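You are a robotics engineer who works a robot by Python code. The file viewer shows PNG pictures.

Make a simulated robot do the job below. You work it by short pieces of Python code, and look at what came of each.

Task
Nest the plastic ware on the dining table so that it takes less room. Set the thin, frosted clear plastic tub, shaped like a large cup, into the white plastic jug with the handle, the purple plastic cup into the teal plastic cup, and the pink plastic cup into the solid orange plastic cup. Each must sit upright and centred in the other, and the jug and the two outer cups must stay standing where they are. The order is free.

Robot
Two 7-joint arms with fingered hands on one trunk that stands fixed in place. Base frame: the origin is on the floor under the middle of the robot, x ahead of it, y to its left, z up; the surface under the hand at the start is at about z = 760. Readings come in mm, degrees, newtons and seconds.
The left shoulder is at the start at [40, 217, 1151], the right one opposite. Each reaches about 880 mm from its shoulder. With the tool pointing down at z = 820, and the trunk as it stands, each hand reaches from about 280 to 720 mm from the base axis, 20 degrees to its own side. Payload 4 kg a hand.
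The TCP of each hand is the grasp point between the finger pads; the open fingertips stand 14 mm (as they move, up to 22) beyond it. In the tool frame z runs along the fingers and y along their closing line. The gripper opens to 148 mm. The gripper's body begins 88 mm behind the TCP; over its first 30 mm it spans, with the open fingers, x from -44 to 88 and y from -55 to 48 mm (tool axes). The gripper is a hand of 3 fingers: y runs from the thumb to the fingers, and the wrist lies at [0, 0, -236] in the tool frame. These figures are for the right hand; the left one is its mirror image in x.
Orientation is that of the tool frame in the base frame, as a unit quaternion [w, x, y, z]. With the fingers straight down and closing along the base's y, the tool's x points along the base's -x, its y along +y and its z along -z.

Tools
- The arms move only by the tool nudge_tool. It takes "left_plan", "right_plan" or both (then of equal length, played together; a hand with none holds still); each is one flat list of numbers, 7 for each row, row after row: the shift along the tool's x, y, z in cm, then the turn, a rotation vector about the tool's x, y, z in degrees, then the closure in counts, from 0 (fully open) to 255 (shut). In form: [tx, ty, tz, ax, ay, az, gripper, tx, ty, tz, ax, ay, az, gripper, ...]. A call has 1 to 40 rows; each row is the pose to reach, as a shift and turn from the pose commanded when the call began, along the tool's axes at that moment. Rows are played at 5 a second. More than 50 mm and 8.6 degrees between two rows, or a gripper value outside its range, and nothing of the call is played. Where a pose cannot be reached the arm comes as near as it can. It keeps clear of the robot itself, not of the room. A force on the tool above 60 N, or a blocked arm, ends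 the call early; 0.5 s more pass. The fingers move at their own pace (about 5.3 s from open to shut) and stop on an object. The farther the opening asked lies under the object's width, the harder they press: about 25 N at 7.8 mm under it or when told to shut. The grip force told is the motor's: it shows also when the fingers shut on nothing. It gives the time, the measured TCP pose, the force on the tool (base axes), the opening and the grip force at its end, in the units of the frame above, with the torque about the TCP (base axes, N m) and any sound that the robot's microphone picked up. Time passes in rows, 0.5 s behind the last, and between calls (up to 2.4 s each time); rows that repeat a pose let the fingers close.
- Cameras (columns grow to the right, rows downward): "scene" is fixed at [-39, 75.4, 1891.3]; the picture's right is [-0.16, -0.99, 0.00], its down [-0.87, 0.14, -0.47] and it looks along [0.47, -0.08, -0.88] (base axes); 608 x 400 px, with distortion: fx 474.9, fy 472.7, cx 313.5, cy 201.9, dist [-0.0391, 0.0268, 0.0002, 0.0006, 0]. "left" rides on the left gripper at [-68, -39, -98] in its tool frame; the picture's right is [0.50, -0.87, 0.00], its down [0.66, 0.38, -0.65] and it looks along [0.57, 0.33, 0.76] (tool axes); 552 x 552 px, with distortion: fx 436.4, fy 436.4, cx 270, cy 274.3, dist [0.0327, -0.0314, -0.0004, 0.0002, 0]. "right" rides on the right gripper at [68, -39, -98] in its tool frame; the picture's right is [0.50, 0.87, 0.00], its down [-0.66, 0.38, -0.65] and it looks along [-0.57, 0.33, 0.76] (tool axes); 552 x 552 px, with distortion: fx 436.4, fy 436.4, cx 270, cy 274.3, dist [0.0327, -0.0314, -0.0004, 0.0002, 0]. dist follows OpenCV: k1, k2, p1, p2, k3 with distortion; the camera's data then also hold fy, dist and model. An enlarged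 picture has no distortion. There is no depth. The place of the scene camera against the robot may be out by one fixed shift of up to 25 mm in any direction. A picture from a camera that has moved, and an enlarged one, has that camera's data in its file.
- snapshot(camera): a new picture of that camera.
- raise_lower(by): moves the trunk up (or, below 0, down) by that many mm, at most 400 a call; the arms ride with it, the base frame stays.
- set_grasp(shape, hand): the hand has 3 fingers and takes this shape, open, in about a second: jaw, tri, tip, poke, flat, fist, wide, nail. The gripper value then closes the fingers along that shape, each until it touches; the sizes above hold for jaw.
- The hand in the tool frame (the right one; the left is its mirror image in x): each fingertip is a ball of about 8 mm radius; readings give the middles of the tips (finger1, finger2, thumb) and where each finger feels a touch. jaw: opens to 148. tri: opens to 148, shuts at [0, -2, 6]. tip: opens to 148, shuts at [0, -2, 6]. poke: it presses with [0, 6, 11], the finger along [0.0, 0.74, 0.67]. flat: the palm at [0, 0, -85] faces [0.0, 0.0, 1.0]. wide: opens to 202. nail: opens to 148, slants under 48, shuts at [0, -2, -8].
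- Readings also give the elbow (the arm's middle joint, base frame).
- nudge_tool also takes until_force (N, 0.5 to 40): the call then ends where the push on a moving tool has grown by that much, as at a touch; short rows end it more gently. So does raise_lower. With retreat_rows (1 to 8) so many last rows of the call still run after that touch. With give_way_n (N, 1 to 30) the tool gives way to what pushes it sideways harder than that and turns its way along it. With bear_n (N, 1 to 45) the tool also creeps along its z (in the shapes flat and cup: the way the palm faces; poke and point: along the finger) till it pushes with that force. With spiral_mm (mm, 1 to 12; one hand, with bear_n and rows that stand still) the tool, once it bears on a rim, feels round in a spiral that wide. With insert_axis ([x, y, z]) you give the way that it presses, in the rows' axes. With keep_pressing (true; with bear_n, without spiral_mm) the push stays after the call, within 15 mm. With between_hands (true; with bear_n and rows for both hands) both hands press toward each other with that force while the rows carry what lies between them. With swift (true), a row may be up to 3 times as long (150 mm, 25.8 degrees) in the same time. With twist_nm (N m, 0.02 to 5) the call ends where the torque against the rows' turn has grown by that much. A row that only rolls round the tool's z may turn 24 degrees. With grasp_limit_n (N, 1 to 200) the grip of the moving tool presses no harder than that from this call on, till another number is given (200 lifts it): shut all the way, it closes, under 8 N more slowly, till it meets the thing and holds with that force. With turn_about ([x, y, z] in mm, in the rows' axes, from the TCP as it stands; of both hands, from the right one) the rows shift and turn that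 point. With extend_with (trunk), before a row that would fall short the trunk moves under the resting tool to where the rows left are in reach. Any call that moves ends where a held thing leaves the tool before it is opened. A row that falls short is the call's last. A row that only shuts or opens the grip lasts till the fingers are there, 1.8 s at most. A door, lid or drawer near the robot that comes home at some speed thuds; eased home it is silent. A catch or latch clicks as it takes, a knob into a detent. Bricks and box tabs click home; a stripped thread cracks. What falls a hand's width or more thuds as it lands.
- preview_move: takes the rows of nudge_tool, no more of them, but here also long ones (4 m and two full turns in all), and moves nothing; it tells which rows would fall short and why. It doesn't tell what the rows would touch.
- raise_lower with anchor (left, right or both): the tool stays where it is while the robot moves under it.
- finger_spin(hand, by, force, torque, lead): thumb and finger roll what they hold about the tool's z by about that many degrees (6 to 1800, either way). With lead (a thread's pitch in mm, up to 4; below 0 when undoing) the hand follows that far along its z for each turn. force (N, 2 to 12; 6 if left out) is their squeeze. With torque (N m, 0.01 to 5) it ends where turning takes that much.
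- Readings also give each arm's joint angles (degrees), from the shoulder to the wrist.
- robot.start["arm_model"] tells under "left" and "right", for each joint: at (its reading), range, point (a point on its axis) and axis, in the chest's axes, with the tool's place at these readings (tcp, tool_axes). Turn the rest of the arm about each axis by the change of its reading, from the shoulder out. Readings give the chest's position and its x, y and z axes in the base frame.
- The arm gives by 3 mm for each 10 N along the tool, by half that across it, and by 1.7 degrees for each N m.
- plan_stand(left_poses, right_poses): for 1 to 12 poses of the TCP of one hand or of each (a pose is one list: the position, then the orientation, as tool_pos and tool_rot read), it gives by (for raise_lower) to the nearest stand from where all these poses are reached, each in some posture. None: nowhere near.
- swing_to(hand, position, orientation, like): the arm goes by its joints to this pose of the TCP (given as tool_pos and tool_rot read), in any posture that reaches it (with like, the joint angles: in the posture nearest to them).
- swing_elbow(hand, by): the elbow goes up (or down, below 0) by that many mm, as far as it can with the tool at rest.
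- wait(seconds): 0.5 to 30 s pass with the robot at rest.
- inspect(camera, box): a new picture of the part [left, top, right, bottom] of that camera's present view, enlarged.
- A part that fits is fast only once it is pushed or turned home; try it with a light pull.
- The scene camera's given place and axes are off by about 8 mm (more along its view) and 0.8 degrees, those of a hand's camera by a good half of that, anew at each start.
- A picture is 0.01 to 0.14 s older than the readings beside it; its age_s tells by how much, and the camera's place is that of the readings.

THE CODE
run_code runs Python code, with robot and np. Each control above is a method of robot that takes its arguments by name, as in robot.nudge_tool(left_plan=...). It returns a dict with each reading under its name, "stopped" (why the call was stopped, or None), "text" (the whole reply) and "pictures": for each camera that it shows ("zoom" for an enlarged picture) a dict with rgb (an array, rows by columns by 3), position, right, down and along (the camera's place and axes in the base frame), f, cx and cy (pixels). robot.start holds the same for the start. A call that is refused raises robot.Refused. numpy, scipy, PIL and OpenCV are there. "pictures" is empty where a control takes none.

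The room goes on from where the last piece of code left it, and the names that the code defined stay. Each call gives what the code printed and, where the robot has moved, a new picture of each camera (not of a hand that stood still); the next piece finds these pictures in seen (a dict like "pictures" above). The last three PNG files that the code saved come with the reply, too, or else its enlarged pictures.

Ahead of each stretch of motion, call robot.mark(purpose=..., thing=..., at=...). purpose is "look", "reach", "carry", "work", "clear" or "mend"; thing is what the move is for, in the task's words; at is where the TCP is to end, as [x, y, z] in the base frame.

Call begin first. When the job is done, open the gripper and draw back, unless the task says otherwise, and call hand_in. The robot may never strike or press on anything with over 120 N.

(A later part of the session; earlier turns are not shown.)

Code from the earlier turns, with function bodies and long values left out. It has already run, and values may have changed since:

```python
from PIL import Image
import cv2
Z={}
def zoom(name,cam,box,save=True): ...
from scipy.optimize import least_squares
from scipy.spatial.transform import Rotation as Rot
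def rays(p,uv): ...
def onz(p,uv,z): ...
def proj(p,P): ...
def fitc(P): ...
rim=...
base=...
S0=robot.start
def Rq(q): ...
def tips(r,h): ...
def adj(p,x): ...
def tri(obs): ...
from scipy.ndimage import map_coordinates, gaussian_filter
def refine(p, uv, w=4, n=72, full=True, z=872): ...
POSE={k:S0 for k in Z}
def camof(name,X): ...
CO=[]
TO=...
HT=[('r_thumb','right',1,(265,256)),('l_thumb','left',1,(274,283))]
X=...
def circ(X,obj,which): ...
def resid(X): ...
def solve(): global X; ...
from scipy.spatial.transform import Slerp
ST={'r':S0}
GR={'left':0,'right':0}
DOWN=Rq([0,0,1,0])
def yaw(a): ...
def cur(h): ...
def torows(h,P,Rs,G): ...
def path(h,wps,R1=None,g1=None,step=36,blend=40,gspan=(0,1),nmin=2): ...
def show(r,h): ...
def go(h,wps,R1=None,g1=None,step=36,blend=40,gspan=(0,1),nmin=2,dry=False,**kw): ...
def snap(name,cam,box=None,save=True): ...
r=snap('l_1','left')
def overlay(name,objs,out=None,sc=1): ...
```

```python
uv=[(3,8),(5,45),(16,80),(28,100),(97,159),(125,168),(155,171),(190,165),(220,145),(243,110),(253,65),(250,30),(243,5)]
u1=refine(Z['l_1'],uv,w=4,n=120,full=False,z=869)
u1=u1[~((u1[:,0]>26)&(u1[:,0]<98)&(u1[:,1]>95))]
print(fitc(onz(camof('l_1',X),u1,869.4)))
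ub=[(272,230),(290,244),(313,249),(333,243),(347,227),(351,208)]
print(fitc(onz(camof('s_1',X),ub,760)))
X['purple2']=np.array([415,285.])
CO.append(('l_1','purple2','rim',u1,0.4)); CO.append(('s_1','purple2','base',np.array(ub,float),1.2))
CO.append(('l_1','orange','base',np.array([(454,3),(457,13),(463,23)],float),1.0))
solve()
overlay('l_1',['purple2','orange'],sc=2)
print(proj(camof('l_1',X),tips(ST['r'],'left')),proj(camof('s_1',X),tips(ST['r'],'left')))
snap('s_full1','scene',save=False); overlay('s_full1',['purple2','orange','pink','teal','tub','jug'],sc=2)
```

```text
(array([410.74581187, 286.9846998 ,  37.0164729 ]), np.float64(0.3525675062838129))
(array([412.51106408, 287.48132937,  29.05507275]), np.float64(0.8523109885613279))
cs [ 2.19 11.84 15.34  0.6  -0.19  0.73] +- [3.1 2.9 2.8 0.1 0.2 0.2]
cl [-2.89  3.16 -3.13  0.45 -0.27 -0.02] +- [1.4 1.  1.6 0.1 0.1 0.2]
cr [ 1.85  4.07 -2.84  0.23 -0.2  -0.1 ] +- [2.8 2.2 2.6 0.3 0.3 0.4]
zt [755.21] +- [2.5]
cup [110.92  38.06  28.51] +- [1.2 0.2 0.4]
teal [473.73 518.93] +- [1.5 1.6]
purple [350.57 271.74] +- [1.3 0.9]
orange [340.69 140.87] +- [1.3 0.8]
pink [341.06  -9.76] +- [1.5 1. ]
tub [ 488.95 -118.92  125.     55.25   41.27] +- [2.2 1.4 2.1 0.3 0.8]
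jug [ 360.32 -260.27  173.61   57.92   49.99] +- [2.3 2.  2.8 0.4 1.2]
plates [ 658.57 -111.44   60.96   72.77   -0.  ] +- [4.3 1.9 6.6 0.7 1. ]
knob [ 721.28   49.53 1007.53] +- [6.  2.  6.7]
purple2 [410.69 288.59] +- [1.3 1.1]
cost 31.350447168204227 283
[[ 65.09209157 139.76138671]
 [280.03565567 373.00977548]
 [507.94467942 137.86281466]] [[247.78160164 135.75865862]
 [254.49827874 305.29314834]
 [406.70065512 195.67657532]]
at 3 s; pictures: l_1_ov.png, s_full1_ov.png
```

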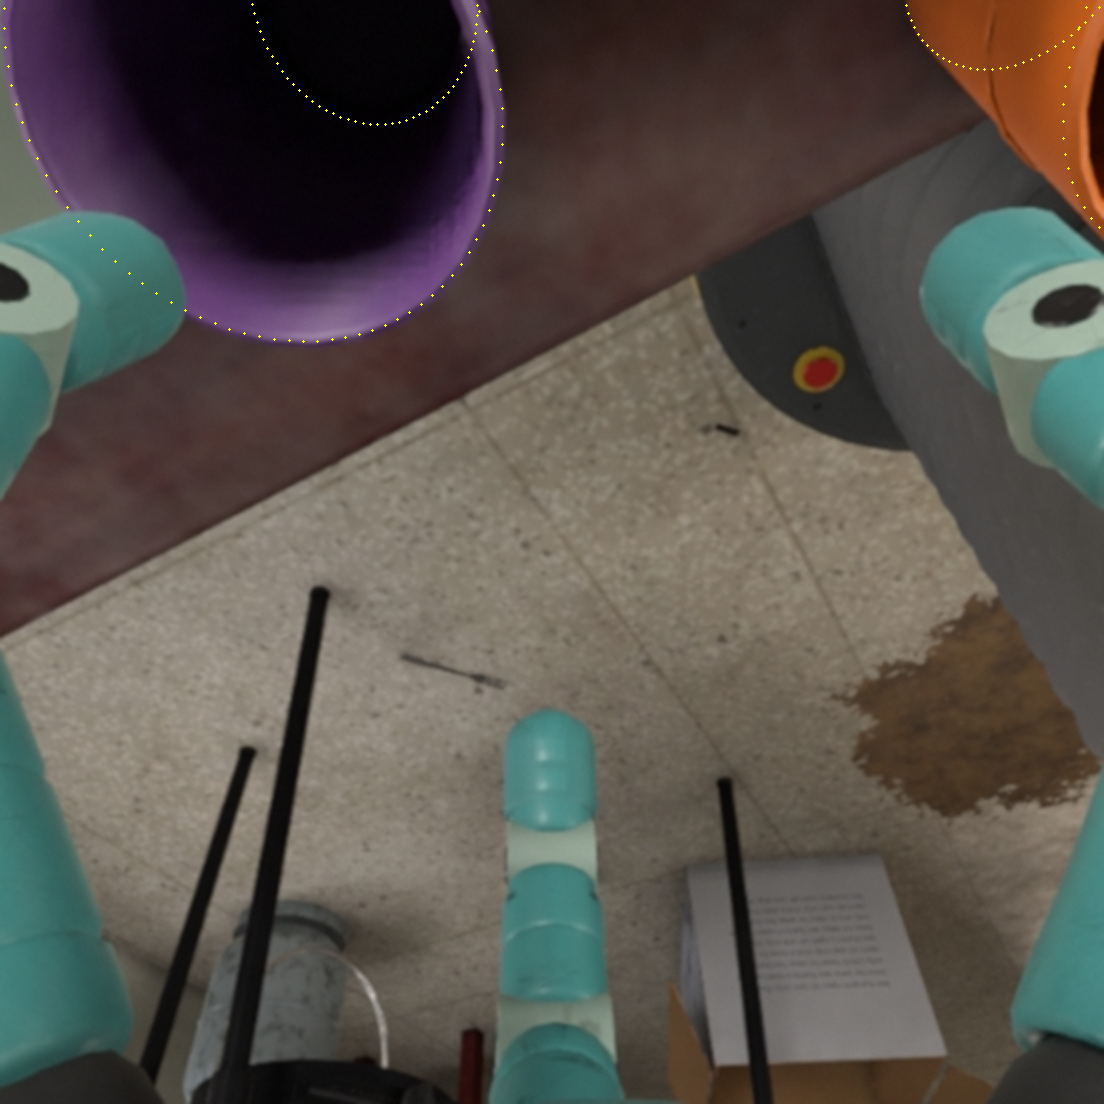

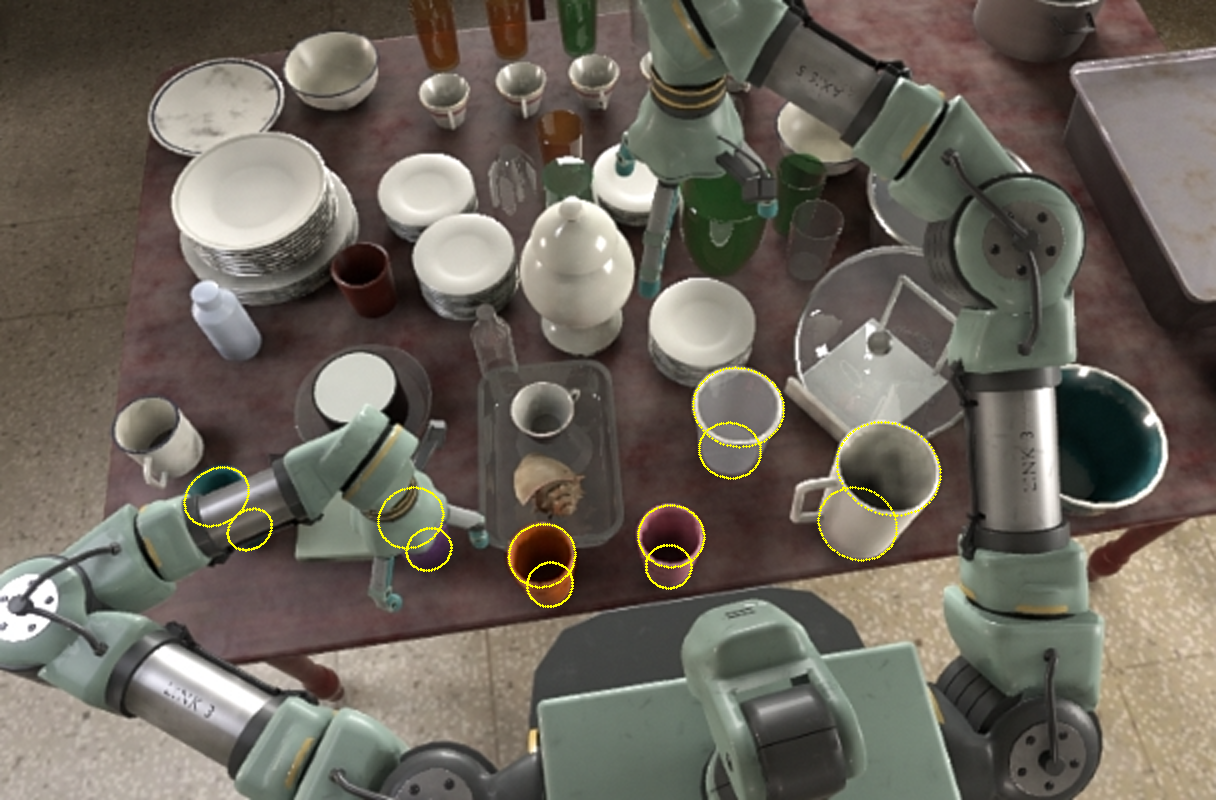

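```python
def mount(h):
    s=1 if h=='left' else -1; t=np.radians(40.7); a=np.radians(30)
    al=np.array([s*np.sin(t)*np.cos(a),np.sin(t)*np.sin(a),np.cos(t)]); ri=np.array([0.5,-s*np.cos(a),0]); dn=np.cross(al,ri)
    return np.array([-s*67.8,-39.1,-98.]),np.array([ri,dn,al])
def toolfrom(p,h):
    t,M=mount(h); B=np.array([p['right'],p['down'],p['along']],float)
    R=Rot.from_matrix(B.T@M); return np.array(p['position'])-R.apply(t),R
for k,h in(('l_purple','left'),('l_thumb','left'),('l_1','left'),('r0','right'),('r_thumb','right')):
    p,R=toolfrom(Z[k],h); print(k,p.round(1),np.degrees((R*DOWN.inv()).as_rotvec()).round(2),POSE[k][h+'_tool_pos'],POSE[k][h+'_tool_rot'])
print(toolfrom(seen['left'],'left')[0])
snap('l_f1','left',[10,85,120,195]);snap('l_f2','left',[220,320,330,430]);snap('l_f3','left',[435,85,545,195])
```

```text
l_purple [ 424.7  249.8 1151. ] [-0.1   0.11  0.05] [424.3, 251.6, 1150.7] [-0.002, 0.0, 1.0, 0.0]
l_thumb [ 424.7  249.8 1151. ] [-0.1   0.11  0.05] [424.3, 251.6, 1150.7] [-0.002, 0.0, 1.0, 0.0]
l_1 [351.3 267.8 915.6] [-0.12 -0.11  0.05] [352.7, 266.8, 915.9] [0.003, -0.001, 1.0, -0.001]
r0 [ 520.5  -41.  1216.7] [ 0.11 -0.04 -0.07] [520.1, -39.9, 1218.5] [-0.001, 0.0, 1.0, -0.001]
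r_thumb [ 520.5  -41.  1216.7] [ 0.11 -0.04 -0.07] [520.1, -39.9, 1218.5] [-0.001, 0.0, 1.0, -0.001]
[351.26034354 267.83121279 915.58256882]
at 3 s; pictures: l_f1.png, l_f2.png, l_f3.png
```

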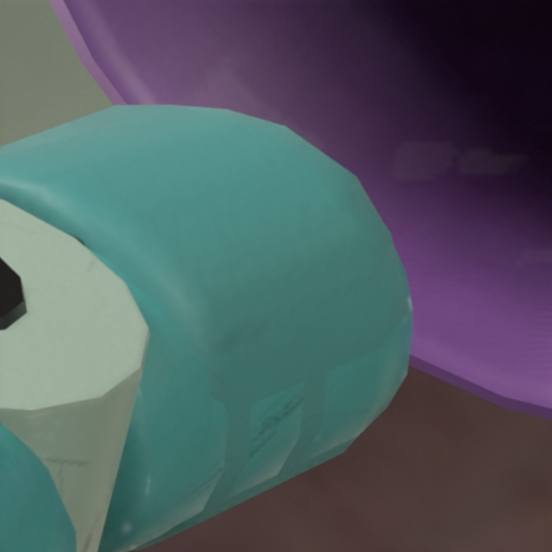

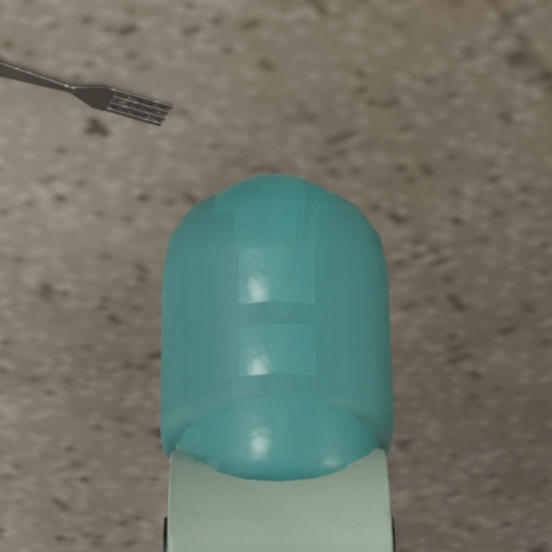

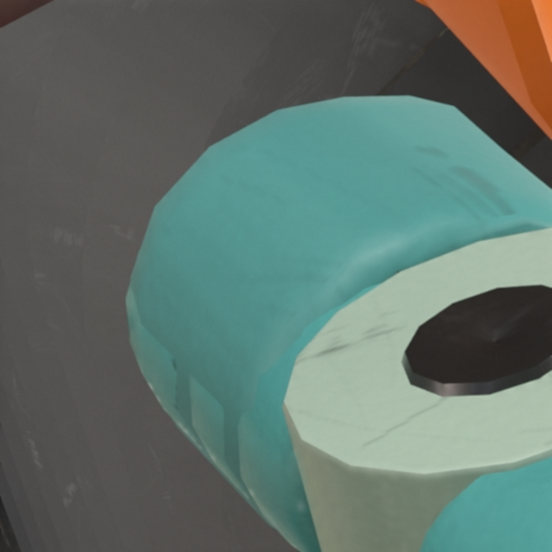

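```python
HN={'l':'left','r':'right'}
def camof(name,X):
    p=Z[name]; h=name[0]
    if h=='s': return adj(p,X['cs'])
    R=toolfrom(p,HN[h])[1]; x=X['c'+h]
    return adj(p,np.r_[R.apply(x[:3]),R.apply(x[3:])])
def symtips(r,h,b=(0,0)):
    T=np.array(r[h+'_fingertips']); rad=np.linalg.norm(T[:,:2],axis=1).mean()+b[0]; z=T[:,2].mean()+b[1]
    s=-1 if h=='left' else 1
    return np.array([[s*rad*.866,rad*.5,z],[-s*rad*.866,rad*.5,z],[0,-rad,z]])
HT+=[('l_f1','left',0,(235,290)),('l_f2','left',1,(275,285)),('l_f3','left',2,(304,278))]
TP={('s_lhand','left'):toolfrom(Z['l_purple'],'left'),('s_mid','right'):toolfrom(Z['r0'],'right'),('s_1','left'):toolfrom(Z['l_1'],'left')}
TO+=[('s_1','left',1,(251,308)),('s_1','left',2,(403,197))]
X['tb']=np.zeros(2)
def resid(X):
    r=[X['cs'][:3]/18,X['cs'][3:]/0.6,X['cl'][:3]/3,X['cl'][3:]/0.35,X['cr'][:3]/3,X['cr'][3:]/0.35,(X['zt']-760)/3,X['plates'][4:],X['tb']/1.0]
    cams={}
    def C(k):
        if k not in cams: cams[k]=camof(k,X)
        return cams[k]
    for k,obj,w,uv,s in CO:
        c,z,R=circ(X,obj,w); P=onz(C(k),uv,z)
        r.append((np.linalg.norm(P[:,:2]-c,axis=1)-R)/s*min(1,np.sqrt(10/len(uv))))
    for k,h,i,uv in TO:
        p,R=TP[(k,h)]; r.append((proj(C(k),p+R.apply(symtips(POSE[k],h)[i]))[0]-uv)/3.5)
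    for k,h,i,uv in HT:
        p,R=toolfrom(Z[k],h); r.append((proj(C(k),p+R.apply(symtips(POSE[k],h,X['tb'])[i]))[0]-uv)/np.array([6,12]))
    r.append((proj(C('s_mid'),X['knob'])[0]-(139,107))/2); r.append((proj(C('r0'),X['knob'])[0]-(244,297))/2)
    return np.concatenate(r)
solve()
def cur(h):
    p=robot.snapshot(camera=h)['pictures'][h]; return toolfrom(p,h)
```

```text
cs [ 2.92 11.53 14.38  0.58 -0.16  0.65] +- [3.  2.7 2.5 0.1 0.2 0.2]
cl [-1.54  1.53 -3.37  0.48 -0.33  0.06] +- [0.8 0.5 1.1 0.1 0.1 0.2]
cr [ 1.79  2.5  -3.21  0.22 -0.08 -0.07] +- [2.6 2.  2.1 0.3 0.2 0.3]
zt [756.65] +- [1.9]
cup [110.43  37.96  28.56] +- [1.2 0.1 0.4]
teal [473.3  516.43] +- [1.1 1.2]
purple [350.11 270.  ] +- [0.8 0.7]
orange [340.05 139.44] +- [0.8 0.6]
pink [340.23 -10.88] +- [1.  0.8]
tub [ 487.52 -119.98  124.69   55.12   41.23] +- [1.7 1.3 2.1 0.3 0.8]
jug [ 359.08 -260.89  173.08   57.8    49.98] +- [1.9 1.8 2.8 0.4 1.2]
plates [ 657.44 -113.     59.59   72.69    0.  ] +- [4.1 1.7 6.  0.7 1. ]
knob [ 720.34   47.75 1007.55] +- [5.8 1.8 6.6]
purple2 [409.78 286.6 ] +- [0.7 0.6]
tb [0.28 0.09] +- [0.6 0.9]
cost 32.06906630731275 295
at 3 s; pictures: none, as the robot has not moved
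```

```python
robot.mark(purpose='reach',thing='purple plastic cup',at=[410,287,858])
r=go('left',[[409.8,286.6,912],[409.8,286.6,858]],DOWN,60,blend=28,step=26)
print(cur('left')[0])
snap('l_2','left',save=False); overlay('l_2',['purple2'])
```

```text
t 4.9 stopped None
   left_tool_pos: [410.7, 287.1, 860.2]
   left_tool_rot: [0.001, 0.0, 1.0, 0.002]
   left_ft_force: [-0.1, 0.1, -0.4]
   left_wrist_torque: [0.01, 0.02, 0.0]
   left_grip_width: 108.3
   left_grasp_force: 0.1
   left_shape: jaw
   left_fingertips: [[-55.3, 31.9, 5.6], [55.7, 32.1, 5.8], [0.5, -64.6, 5.9]]
   left_joint angles: [83.4, 59.5, -91.9, 121.3, -129.4, 103.0, -59.9]
   left_elbow: [248.8, 513.1, 1126.9]
   left joints allow a turn about the tool's z of: [120.0, -260.0]
   trunk travel left (down, up): [-321.0, 185.0]
   chest position: [4.3, 1.6, 1149.5]
[409.68128884 287.49979438 860.94282677]
at 5 s; pictures: scene, left, l_2_ov.png
```

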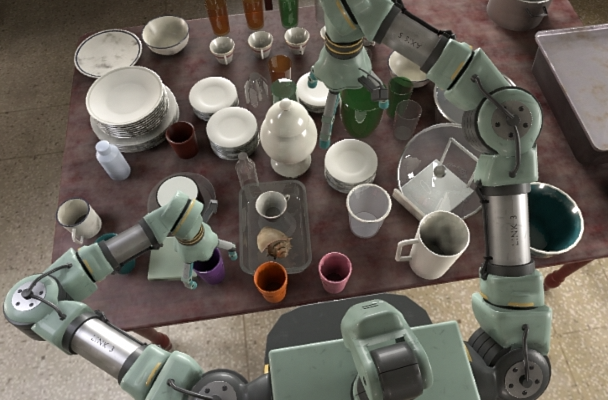

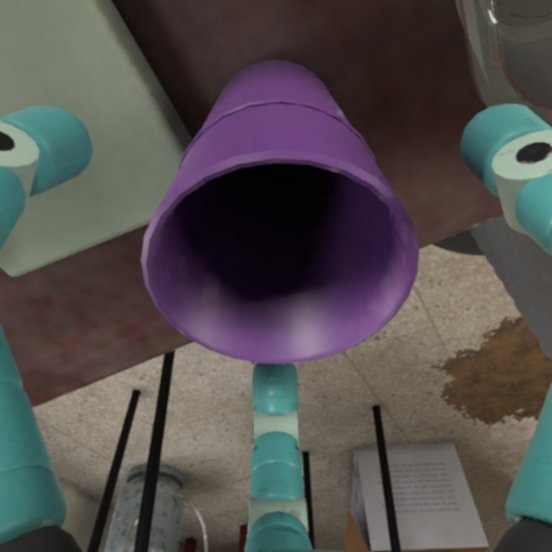

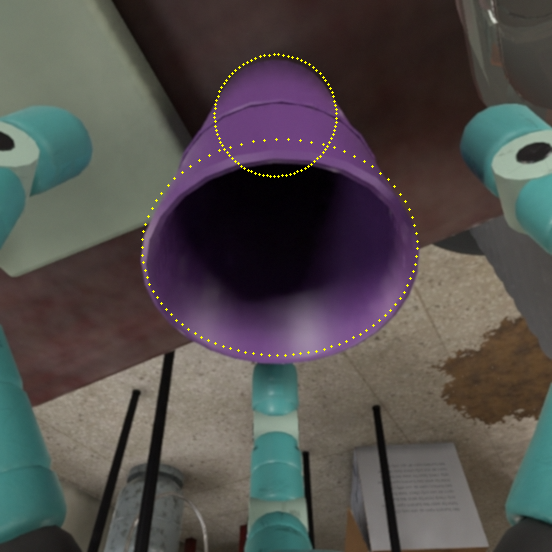

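```python
uv=[(141,258),(150,222),(175,188),(215,163),(278,151),(340,161),(385,186),(410,220),(419,258),(408,297),(375,335),(330,356),(280,363),(230,357),(185,336),(153,300)]
u2=refine(Z['l_2'],uv,w=3,n=48,z=870)
ub=refine(Z['l_2'],[(227,85),(240,71),(258,62),(276,59),(295,62),(312,71),(325,85)],w=3,n=30,full=False,z=758)
print(ub.round(1))
for z in(866,868,870,872,874): print(z,fitc(onz(camof('l_2',X),u2,z)))
print(fitc(onz(camof('l_2',X),ub,760)))
CO.append(('l_2','purple2','rim',u2,0.4)); CO.append(('l_2','purple2','base',ub,0.8))
solve()
overlay('l_2',['purple2'],sc=2)
```

```text
[[324.6  85.3]
 [316.2  76.3]
 [306.6  68.3]
 [294.9  63.3]
 [282.7  59.6]
 [269.7  59.3]
 [256.9  61.9]
 [245.   67.2]
 [234.6  74.8]
 [226.   84.2]]
866 (array([405.89456506, 288.6845617 ,  39.37504397]), np.float64(0.3735197862437613))
868 (array([407.41931828, 287.86911891,  38.55539314]), np.float64(0.365744409485691))
870 (array([408.9440715 , 287.05367612,  37.73574231]), np.float64(0.3579690327276116))
872 (array([410.46882471, 286.23823334,  36.91609148]), np.float64(0.35019365596953916))
874 (array([411.99357793, 285.42279055,  36.09644066]), np.float64(0.34241827921146867))
(array([409.25520795, 287.33433637,  28.01096574]), np.float64(0.10565411844589694))
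cs [ 6.03  9.17  6.86  0.65 -0.28  1.  ] +- [2.8 2.6 2.  0.1 0.1 0.2]
cl [-2.06  1.57 -3.    0.36 -0.2  -0.28] +- [0.8 0.6 1.1 0.1 0.1 0.2]
cr [-0.5   2.98 -0.74 -0.14 -0.19 -0.18] +- [2.2 1.9 1.8 0.3 0.3 0.4]
zt [760.54] +- [1.5]
cup [109.97  37.5   27.89] +- [1.1 0.1 0.4]
teal [471.28 514.57] +- [1.2 0.9]
purple [350.68 269.49] +- [0.8 0.6]
orange [341.41 140.17] +- [0.8 0.6]
pink [342.37  -8.7 ] +- [1.  0.7]
tub [ 489.24 -115.98  123.58   54.63   40.69] +- [1.7 1.  2.1 0.3 0.7]
jug [ 362.47 -256.14  171.84   57.23   49.2 ] +- [2.  1.5 2.7 0.3 1.1]
plates [ 659.63 -108.66   56.34   72.28    0.  ] +- [3.8 1.6 5.6 0.7 1. ]
knob [ 723.59   51.2  1004.63] +- [5.9 1.9 6.8]
purple2 [409.78 286.38] +- [0.7 0.5]
tb [0.25 0.11] +- [0.6 0.9]
cost 59.605458260429685 353
at 5 s; pictures: l_2_ov.png
```

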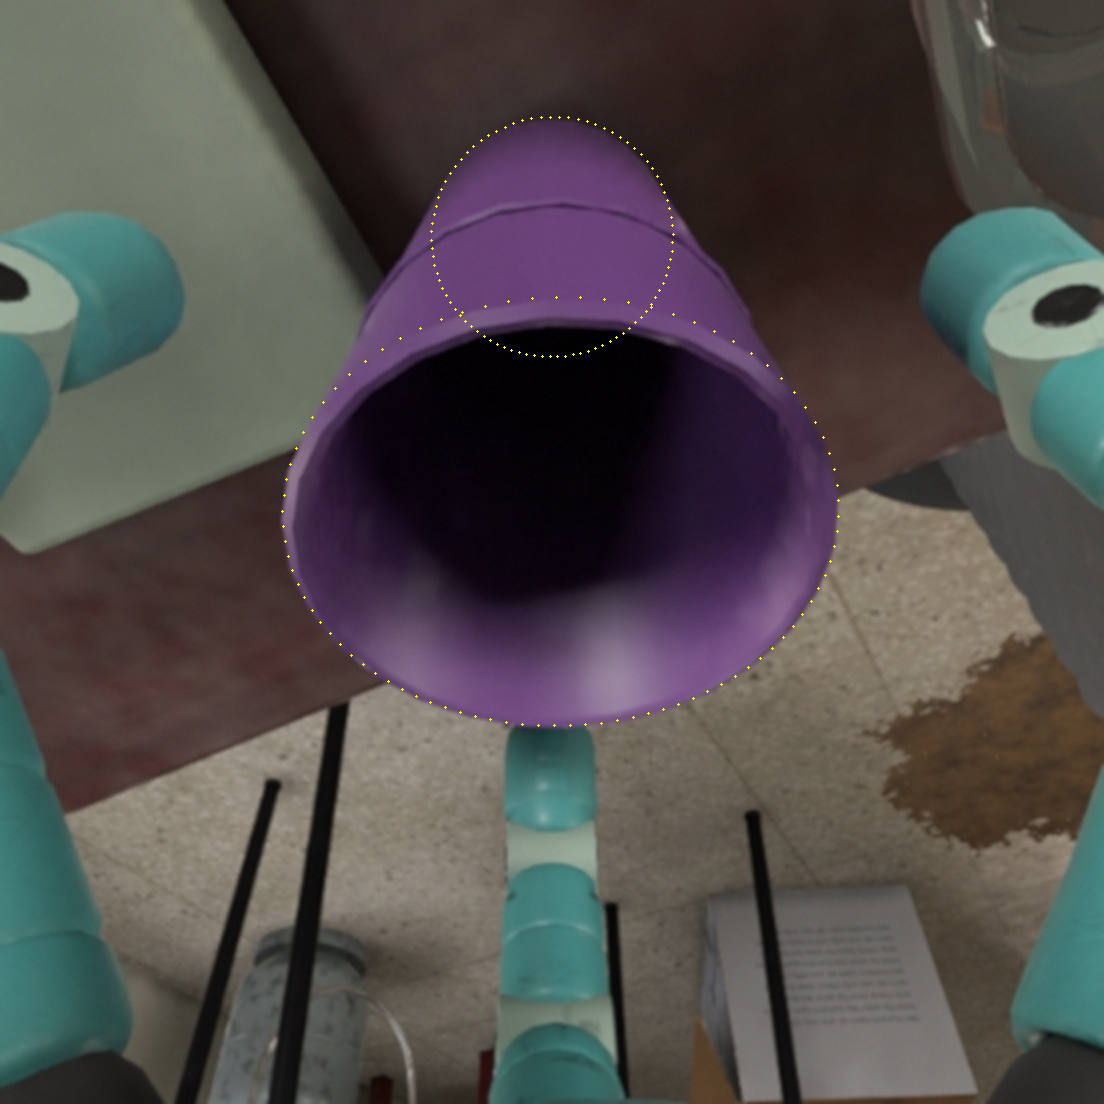

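```python
def grip(h,g,n=1,**kw):
    r=robot.nudge_tool(**{h+'_plan':[0,0,0,0,0,0,g]*n},**kw); ST['r']=r; GR[h]=g; show(r,h); return r
r=grip('left',255,1,grasp_limit_n=10)
snap('l_3','left',save=False); overlay('l_3',['purple2']); print(cur('left')[0])
```

```text
t 7.3 stopped None
   left_tool_pos: [410.4, 287.3, 859.8]
   left_tool_rot: [0.001, -0.001, 1.0, 0.002]
   left_ft_force: [-0.3, -0.6, -0.1]
   left_mean force: [-0.04, 0.07, 0.0]
   left_wrist_torque: [0.01, -0.02, -0.03]
   left_grip_width: 66.1
   left_grasp_force: 10.4
   left_shape: jaw
   left_fingertips: [[-34.4, 18.3, 5.2], [33.8, 19.4, 6.1], [-0.2, -43.1, 5.1]]
   left_touch: [[-28.5, 17.3, 4.9], [28.8, 16.6, 4.7], [1.2, -36.7, 4.9]]
   left_joint angles: [83.3, 59.5, -91.9, 121.4, -129.5, 103.0, -59.9]
   left_elbow: [248.8, 513.1, 1126.9]
   left joints allow a turn about the tool's z of: [120.0, -260.0]
   trunk travel left (down, up): [-321.0, 185.0]
   chest position: [4.3, 1.7, 1149.5]
[409.45637201 287.64502785 860.53802788]
at 7 s; pictures: scene, left, l_3_ov.png
```

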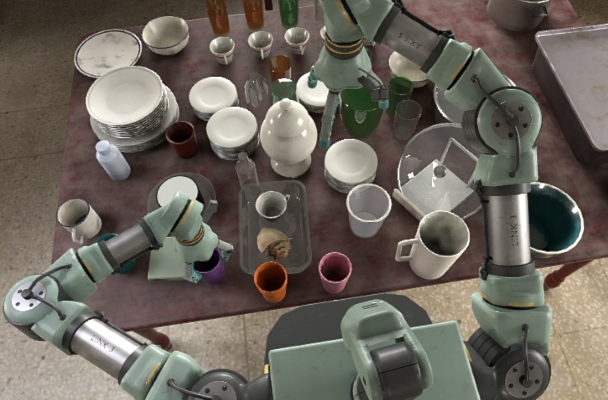

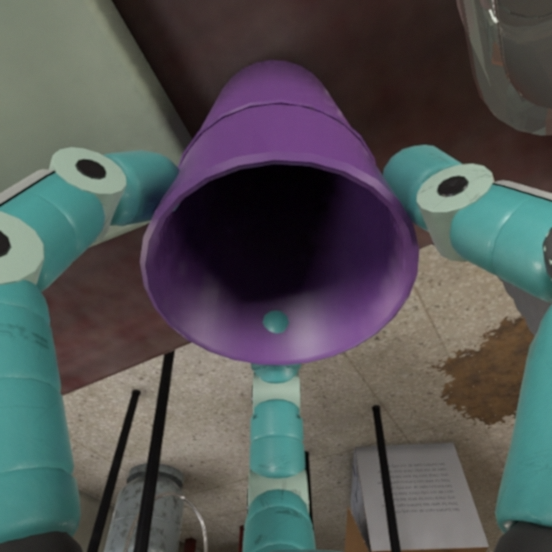

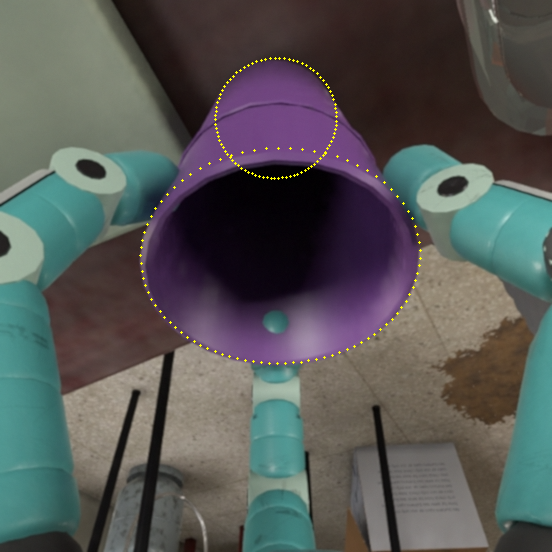

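```python
W=[[409.5,287.6,1002],[471.3,516.2,1002],[471.3,516.2,984]]
go('left',W,DOWN,255,blend=[90,30],dry=True)
robot.mark(purpose='carry',thing='purple plastic cup',at=[471,516,890])
r=go('left',W,DOWN,255,blend=[90,30],step=34)
print(cur('left')[0])
snap('l_4','left',save=False); overlay('l_4',['teal'],sc=2)
snap('s_4','scene',[50,190,200,290],save=False); overlay('s_4',['teal'])
```

```text
14 every row is in reach
left fingertips at the last pose, as now bent (base frame): [[506.0, 535.0, 976.0], [438.0, 535.0, 976.0], [472.0, 473.0, 976.0]]
t 10.7 stopped None
   left_tool_pos: [471.1, 518.4, 985.0]
   left_tool_rot: [0.001, 0.0, 1.0, -0.001]
   left_ft_force: [0.5, 0.7, -0.4]
   left_wrist_torque: [-0.01, 0.01, 0.0]
   left_grip_width: 66.1
   left_grasp_force: 10.4
   left_shape: jaw
   left_fingertips: [[-33.6, 20.5, 5.9], [34.5, 20.3, 5.5], [-0.2, -41.7, 5.7]]
   left_touch: [[-29.5, 17.9, 4.8], [28.7, 17.5, 5.1], [1.2, -37.4, 4.9]]
   left_joint angles: [106.1, 69.5, -99.4, 82.8, -125.3, 118.4, -116.8]
   left_elbow: [192.4, 549.0, 1188.5]
   left joints allow a turn about the tool's z of: [60.0, -310.0]
   trunk travel left (down, up): [-321.0, 185.0]
   chest position: [4.8, 1.7, 1150.2]
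[470.79551129 516.38742281 982.25711939]
at 11 s; pictures: scene, left, l_4_ov.png, s_4_ov.png
```

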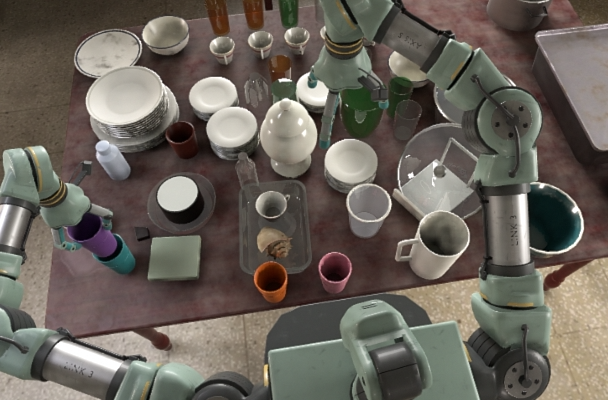

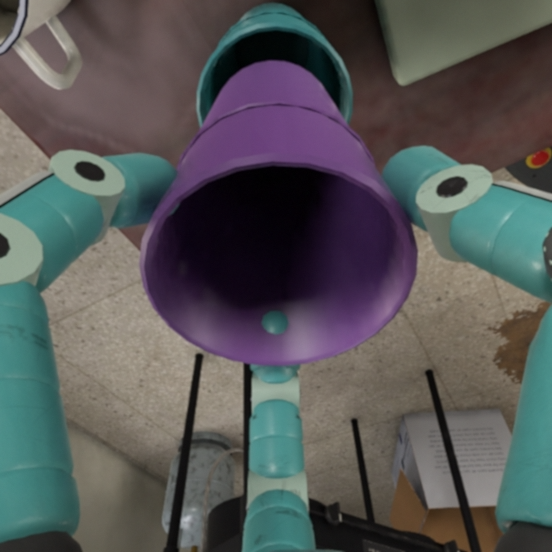

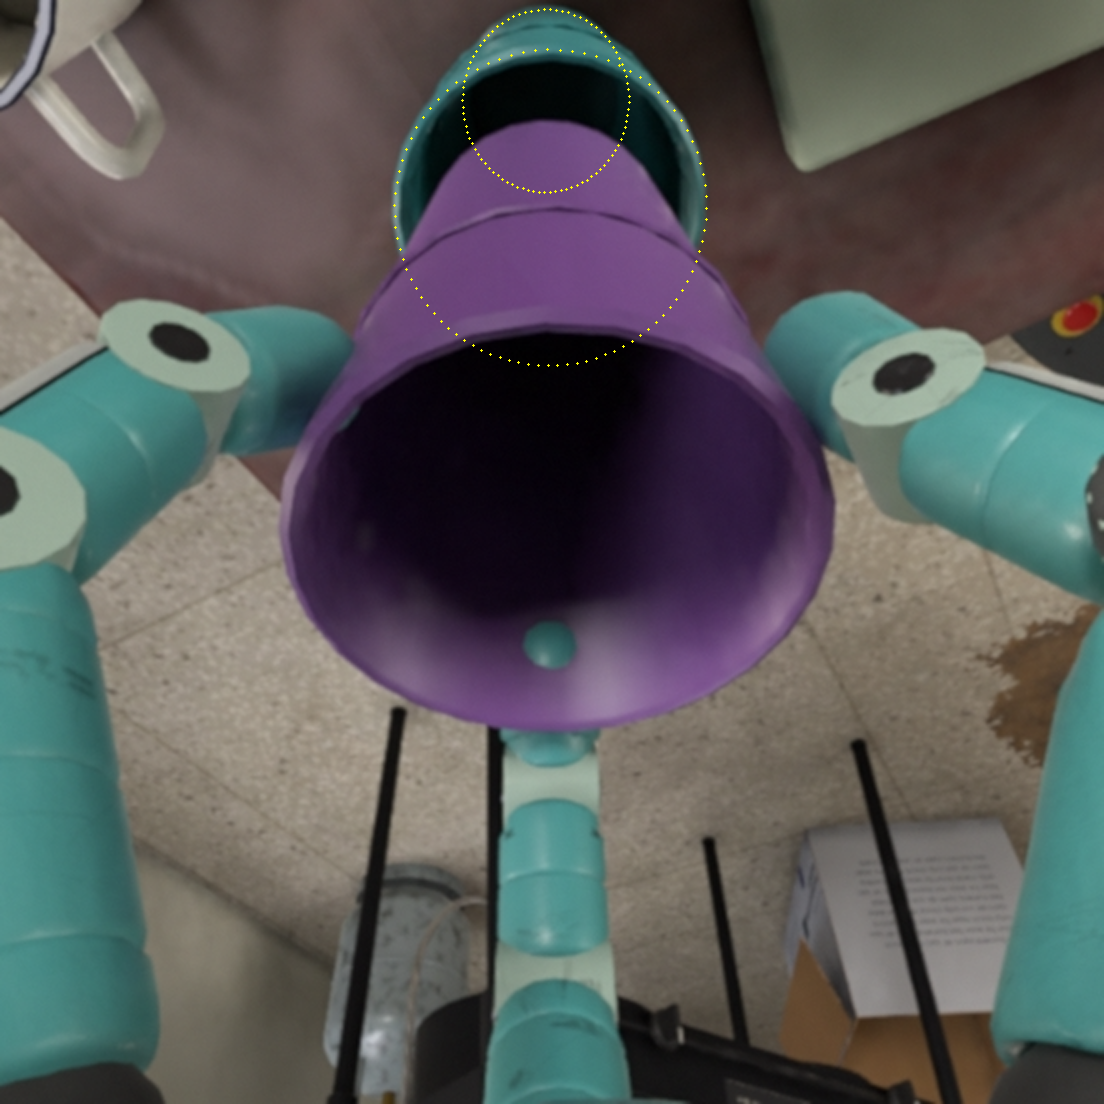

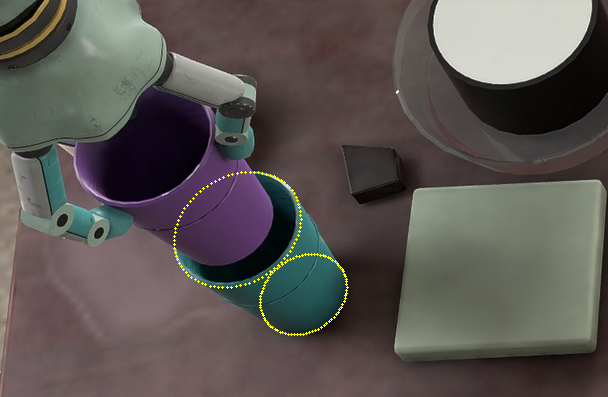

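```python
def fitR(p,uv,R,z0):
    def f(x): return np.linalg.norm(onz(p,uv,x[2])[:,:2]-x[:2],axis=1)-R
    c=fitc(onz(p,uv,z0))[0]; s=least_squares(f,[c[0],c[1],z0],loss='soft_l1',f_scale=.3); return s.x.round(2),np.sqrt((s.fun**2).mean()).round(2)
def fitRz(p,uv,R,z0):
    def f(x): return np.linalg.norm(onz(p,uv,z0)[:,:2]-x[:2],axis=1)-R
    c=fitc(onz(p,uv,z0))[0]; s=least_squares(f,[c[0],c[1]],loss='soft_l1',f_scale=.3); return s.x.round(2),np.sqrt((s.fun**2).mean()).round(2)
c4=camof('l_4',X)
uv=np.array([(141,258),(150,222),(175,188),(215,163),(278,151),(340,161),(385,186),(410,220),(419,258),(408,297),(375,335),(330,356),(280,363),(230,357),(185,336),(153,300)])+[-2,2]
u=refine(Z['l_4'],uv,w=3,n=48,z=992); a=fitR(c4,u,37.5,992); print('purple rim',a)
u=refine(Z['l_4'],np.array([(227,85),(240,71),(258,62),(276,59),(295,62),(312,71),(325,85)])+[-2,1],w=3,n=30,full=False,z=880); print('purple base',fitRz(c4,u,27.9,a[0][2]-109))
ut=np.array([(402,250),(393,205),(400,160),(425,110),(465,74),(548,49),(620,70),(668,108),(696,155),(706,200),(700,245)])/2-.25
print('teal rim',fitRz(c4,ut,37.5,870.5),fitR(c4,ut,37.5,870.5))
cs=camof('s_4',X)
print('purple base (scene)',fitRz(cs,[(273,212),(269,235),(255,251),(235,262),(213,265)],27.9,a[0][2]-109))
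```

```text
purple rim (array([470.54, 516.05, 992.36]), np.float64(0.24))
purple base (array([470.99, 516.08]), np.float64(0.09))
teal rim (array([471.45, 514.9 ]), np.float64(0.39)) (array([471.45, 514.9 , 870.48]), np.float64(0.38))
purple base (scene) (array([470.58, 515.61]), np.float64(0.45))
at 11 s; pictures: none, as the robot has not moved
```

```python
p,R=cur('left')
r=go('left',[p+[0.6,-1.1,-20],p+[0.6,-1.1,-100]],R,255,blend=8,step=8,until_force=3)
p,R=cur('left');print(p)
snap('s_5','scene',[60,205,165,275],save=False); overlay('s_5',['teal'])
```

```text
t 14.8 stopped stopped in row 13 (left hand): the force on the tool changed by as much as was asked; the commanded pose now lies on the row's line, as far along as the tool got
   left_tool_pos: [474.9, 514.8, 911.7]
   left_tool_rot: [0.001, 0.0, 1.0, -0.001]
   left_ft_force: [-0.7, -0.9, 2.2]
   left_wrist_torque: [0.0, 0.02, -0.03]
   left_grip_width: 66.2
   left_grasp_force: 9.8
   left_shape: jaw
   left_fingertips: [[-34.1, 19.7, 4.8], [33.7, 21.0, 5.1], [0.1, -42.1, 4.8]]
   left_touch: [[-28.8, 19.5, 5.7], [29.3, 17.5, 4.7], [1.5, -35.7, 4.5]]
   left_joint angles: [95.4, 70.1, -97.3, 84.2, -121.8, 106.2, -109.8]
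   left_elbow: [191.6, 551.3, 1160.6]
   left joints allow a turn about the tool's z of: [60.0, -300.0]
   trunk travel left (down, up): [-321.0, 185.0]
   chest position: [4.9, 1.6, 1150.2]
   stopped in row 13 (left hand): the force on the tool changed by as much as was asked; the commanded pose now lies on the row's line, as far along as the tool got
[472.70652613 515.96226262 911.65903364]
at 15 s; pictures: scene, left, s_5_ov.png
```

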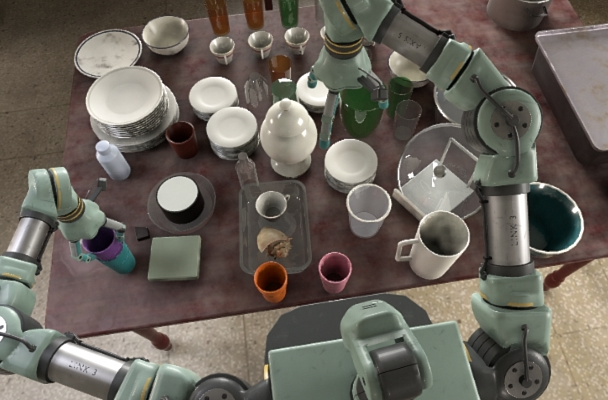

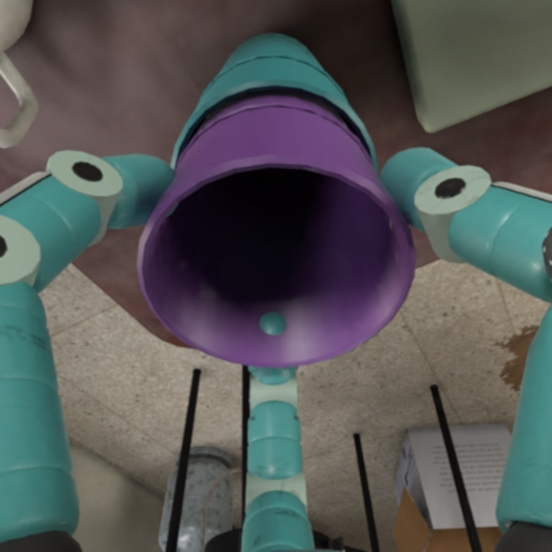

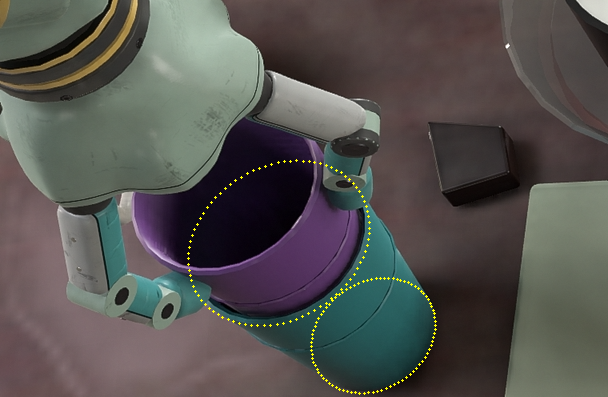

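```python
snap('l_5','left',save=False)
snap('l_5z','left',[160,10,390,240])
c5=camof('l_5',X)
u=refine(Z['l_5'],uv+[-2,1],w=3,n=48,z=922); a=fitR(c5,u,37.5,922); print('purple rim',a)
overlay('l_5z',['teal',(X['teal'],870.5,34.9)],sc=2)
snap('s_5z','scene',[85,232,145,272])
```

```text
purple rim (array([472.61, 516.25, 922.48]), np.float64(0.3))
at 15 s; pictures: l_5z.png, l_5z_ov.png, s_5z.png
```

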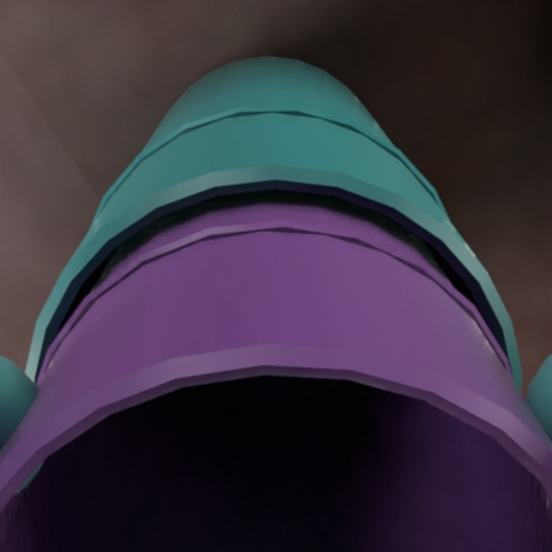

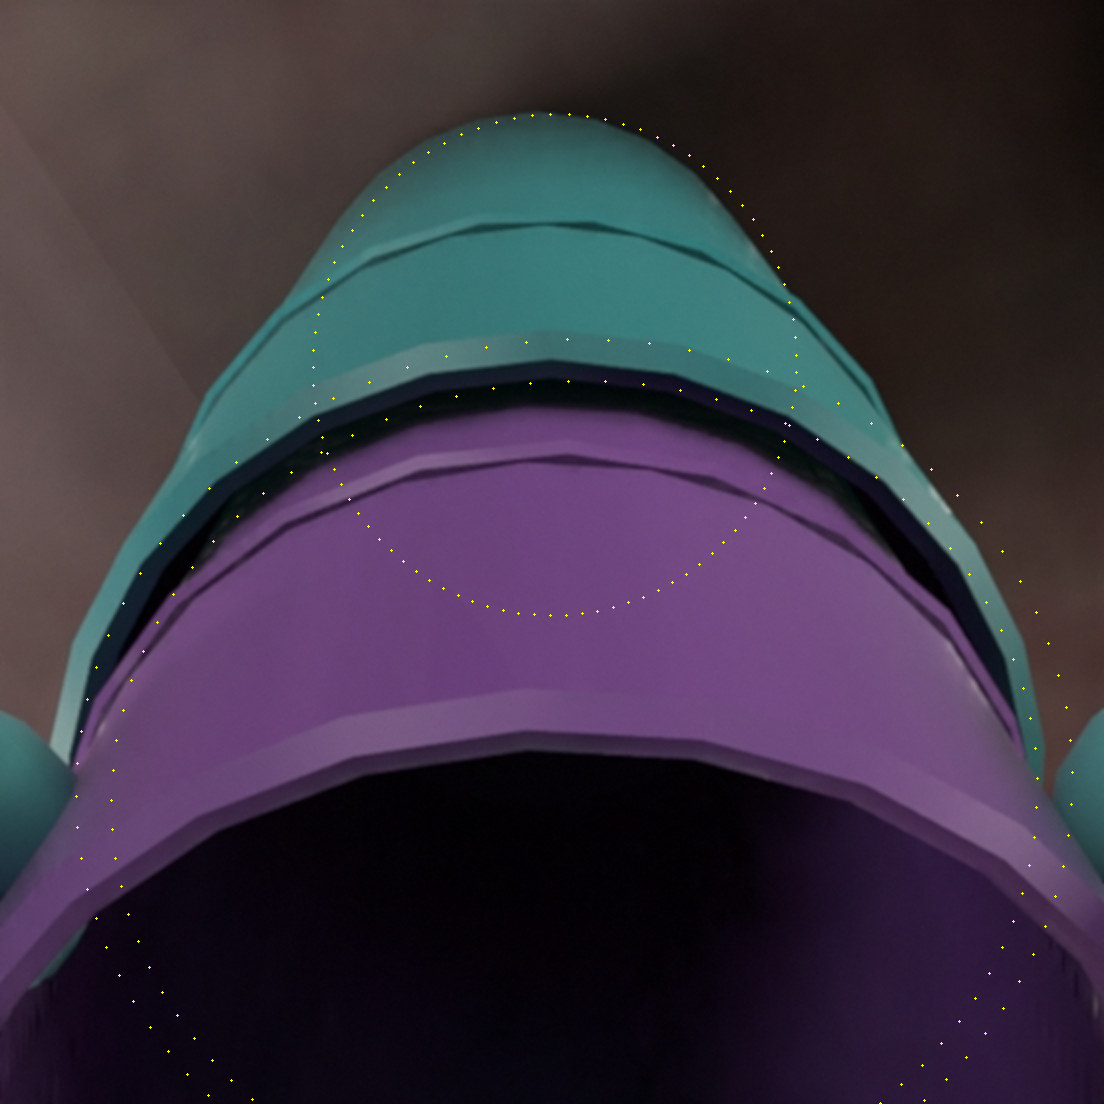

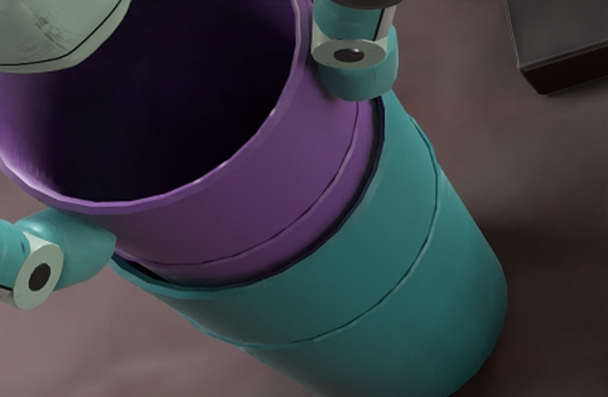

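```python
robot.mark(purpose='work',thing='purple plastic cup',at=[472,516,910])
rows=[]
for i in range(1,11): rows+=[0,0,0.2*i,0,0,0,255]
r=robot.nudge_tool(left_plan=rows,until_force=4); ST['r']=r; show(r,'left')
snap('l_6','left',save=False); print(cur('left')[0])
u=refine(Z['l_6'],uv+[-2,2],w=4,n=48,z=922); print('purple rim',fitR(camof('l_6',X),u,37.5,922))
```

```text
t 15.9 stopped stopped in row 3 (left hand): the force on the tool changed by as much as was asked; the commanded pose now lies on the row's line, as far along as the tool got
   left_tool_pos: [474.7, 514.8, 911.6]
   left_tool_rot: [0.001, 0.0, 1.0, -0.001]
   left_ft_force: [0.3, -0.7, 1.3]
   left_wrist_torque: [-0.02, 0.01, 0.02]
   left_grip_width: 66.2
   left_grasp_force: 9.6
   left_shape: jaw
   left_fingertips: [[-34.1, 19.7, 4.8], [33.7, 21.0, 5.1], [0.1, -42.1, 4.8]]
   left_touch: [[-29.5, 19.1, 5.0], [28.6, 17.8, 5.0], [0.3, -35.9, 4.9]]
   left_joint angles: [95.3, 70.2, -97.2, 84.2, -121.8, 106.2, -109.7]
   left_elbow: [191.6, 551.3, 1160.6]
   left joints allow a turn about the tool's z of: [60.0, -300.0]
   trunk travel left (down, up): [-321.0, 185.0]
   chest position: [4.8, 1.6, 1150.2]
   stopped in row 3 (left hand): the force on the tool changed by as much as was asked; the commanded pose now lies on the row's line, as far along as the tool got
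[472.43175817 515.97281613 911.54572785]
purple rim (array([472.29, 516.24, 922.36]), np.float64(0.39))
at 16 s; pictures: scene
```

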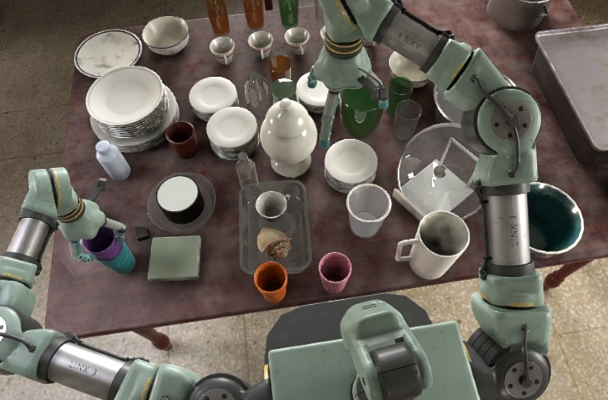

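```python
def release(h,g,wps,R1=None,step=30,blend=40,g1=None):
    GR[h]=g
    P,Rs,G=path(h,wps,R1,g if g1 is None else g1,step,blend); rows=[0,0,0,0,0,0,float(g)]+torows(h,P,Rs,G)
    r=robot.nudge_tool(**{h+'_plan':rows}); ST['r']=r; GR[h]=G[-1]; show(r,h); return r
robot.mark(purpose='clear',thing='purple plastic cup',at=[472,516,1060])
r=release('left',70,[[472.4,516,1060]])
snap('l_7','left',[170,0,380,210],save=False); overlay('l_7',['teal',(X['teal'],922,37.5)])
snap('s_7','scene',[60,205,165,280],save=False); overlay('s_7',['teal',(X['teal'],922,37.5)])
snap('s_7b','scene',[240,160,490,320],save=False); overlay('s_7b',['orange','pink','tub','jug'],sc=2)
```

```text
t 19.3 stopped None
   left_tool_pos: [472.2, 516.5, 1059.7]
   left_tool_rot: [0.002, 0.0, 1.0, -0.001]
   left_ft_force: [0.1, -0.2, -0.4]
   left_wrist_torque: [0.03, 0.01, 0.0]
   left_grip_width: 104.6
   left_grasp_force: 0.0
   left_shape: jaw
   left_fingertips: [[-52.4, 30.0, 6.1], [52.9, 31.3, 5.5], [-0.2, -61.8, 5.5]]
   left_joint angles: [117.6, 66.1, -102.7, 77.8, -129.9, 131.4, -126.4]
   left_elbow: [198.2, 538.5, 1223.4]
   left joints allow a turn about the tool's z of: [50.0, -320.0]
   trunk travel left (down, up): [-321.0, 185.0]
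   chest position: [4.8, 1.6, 1150.2]
at 19 s; pictures: scene, left, l_7_ov.png, s_7_ov.png, s_7b_ov.png
```

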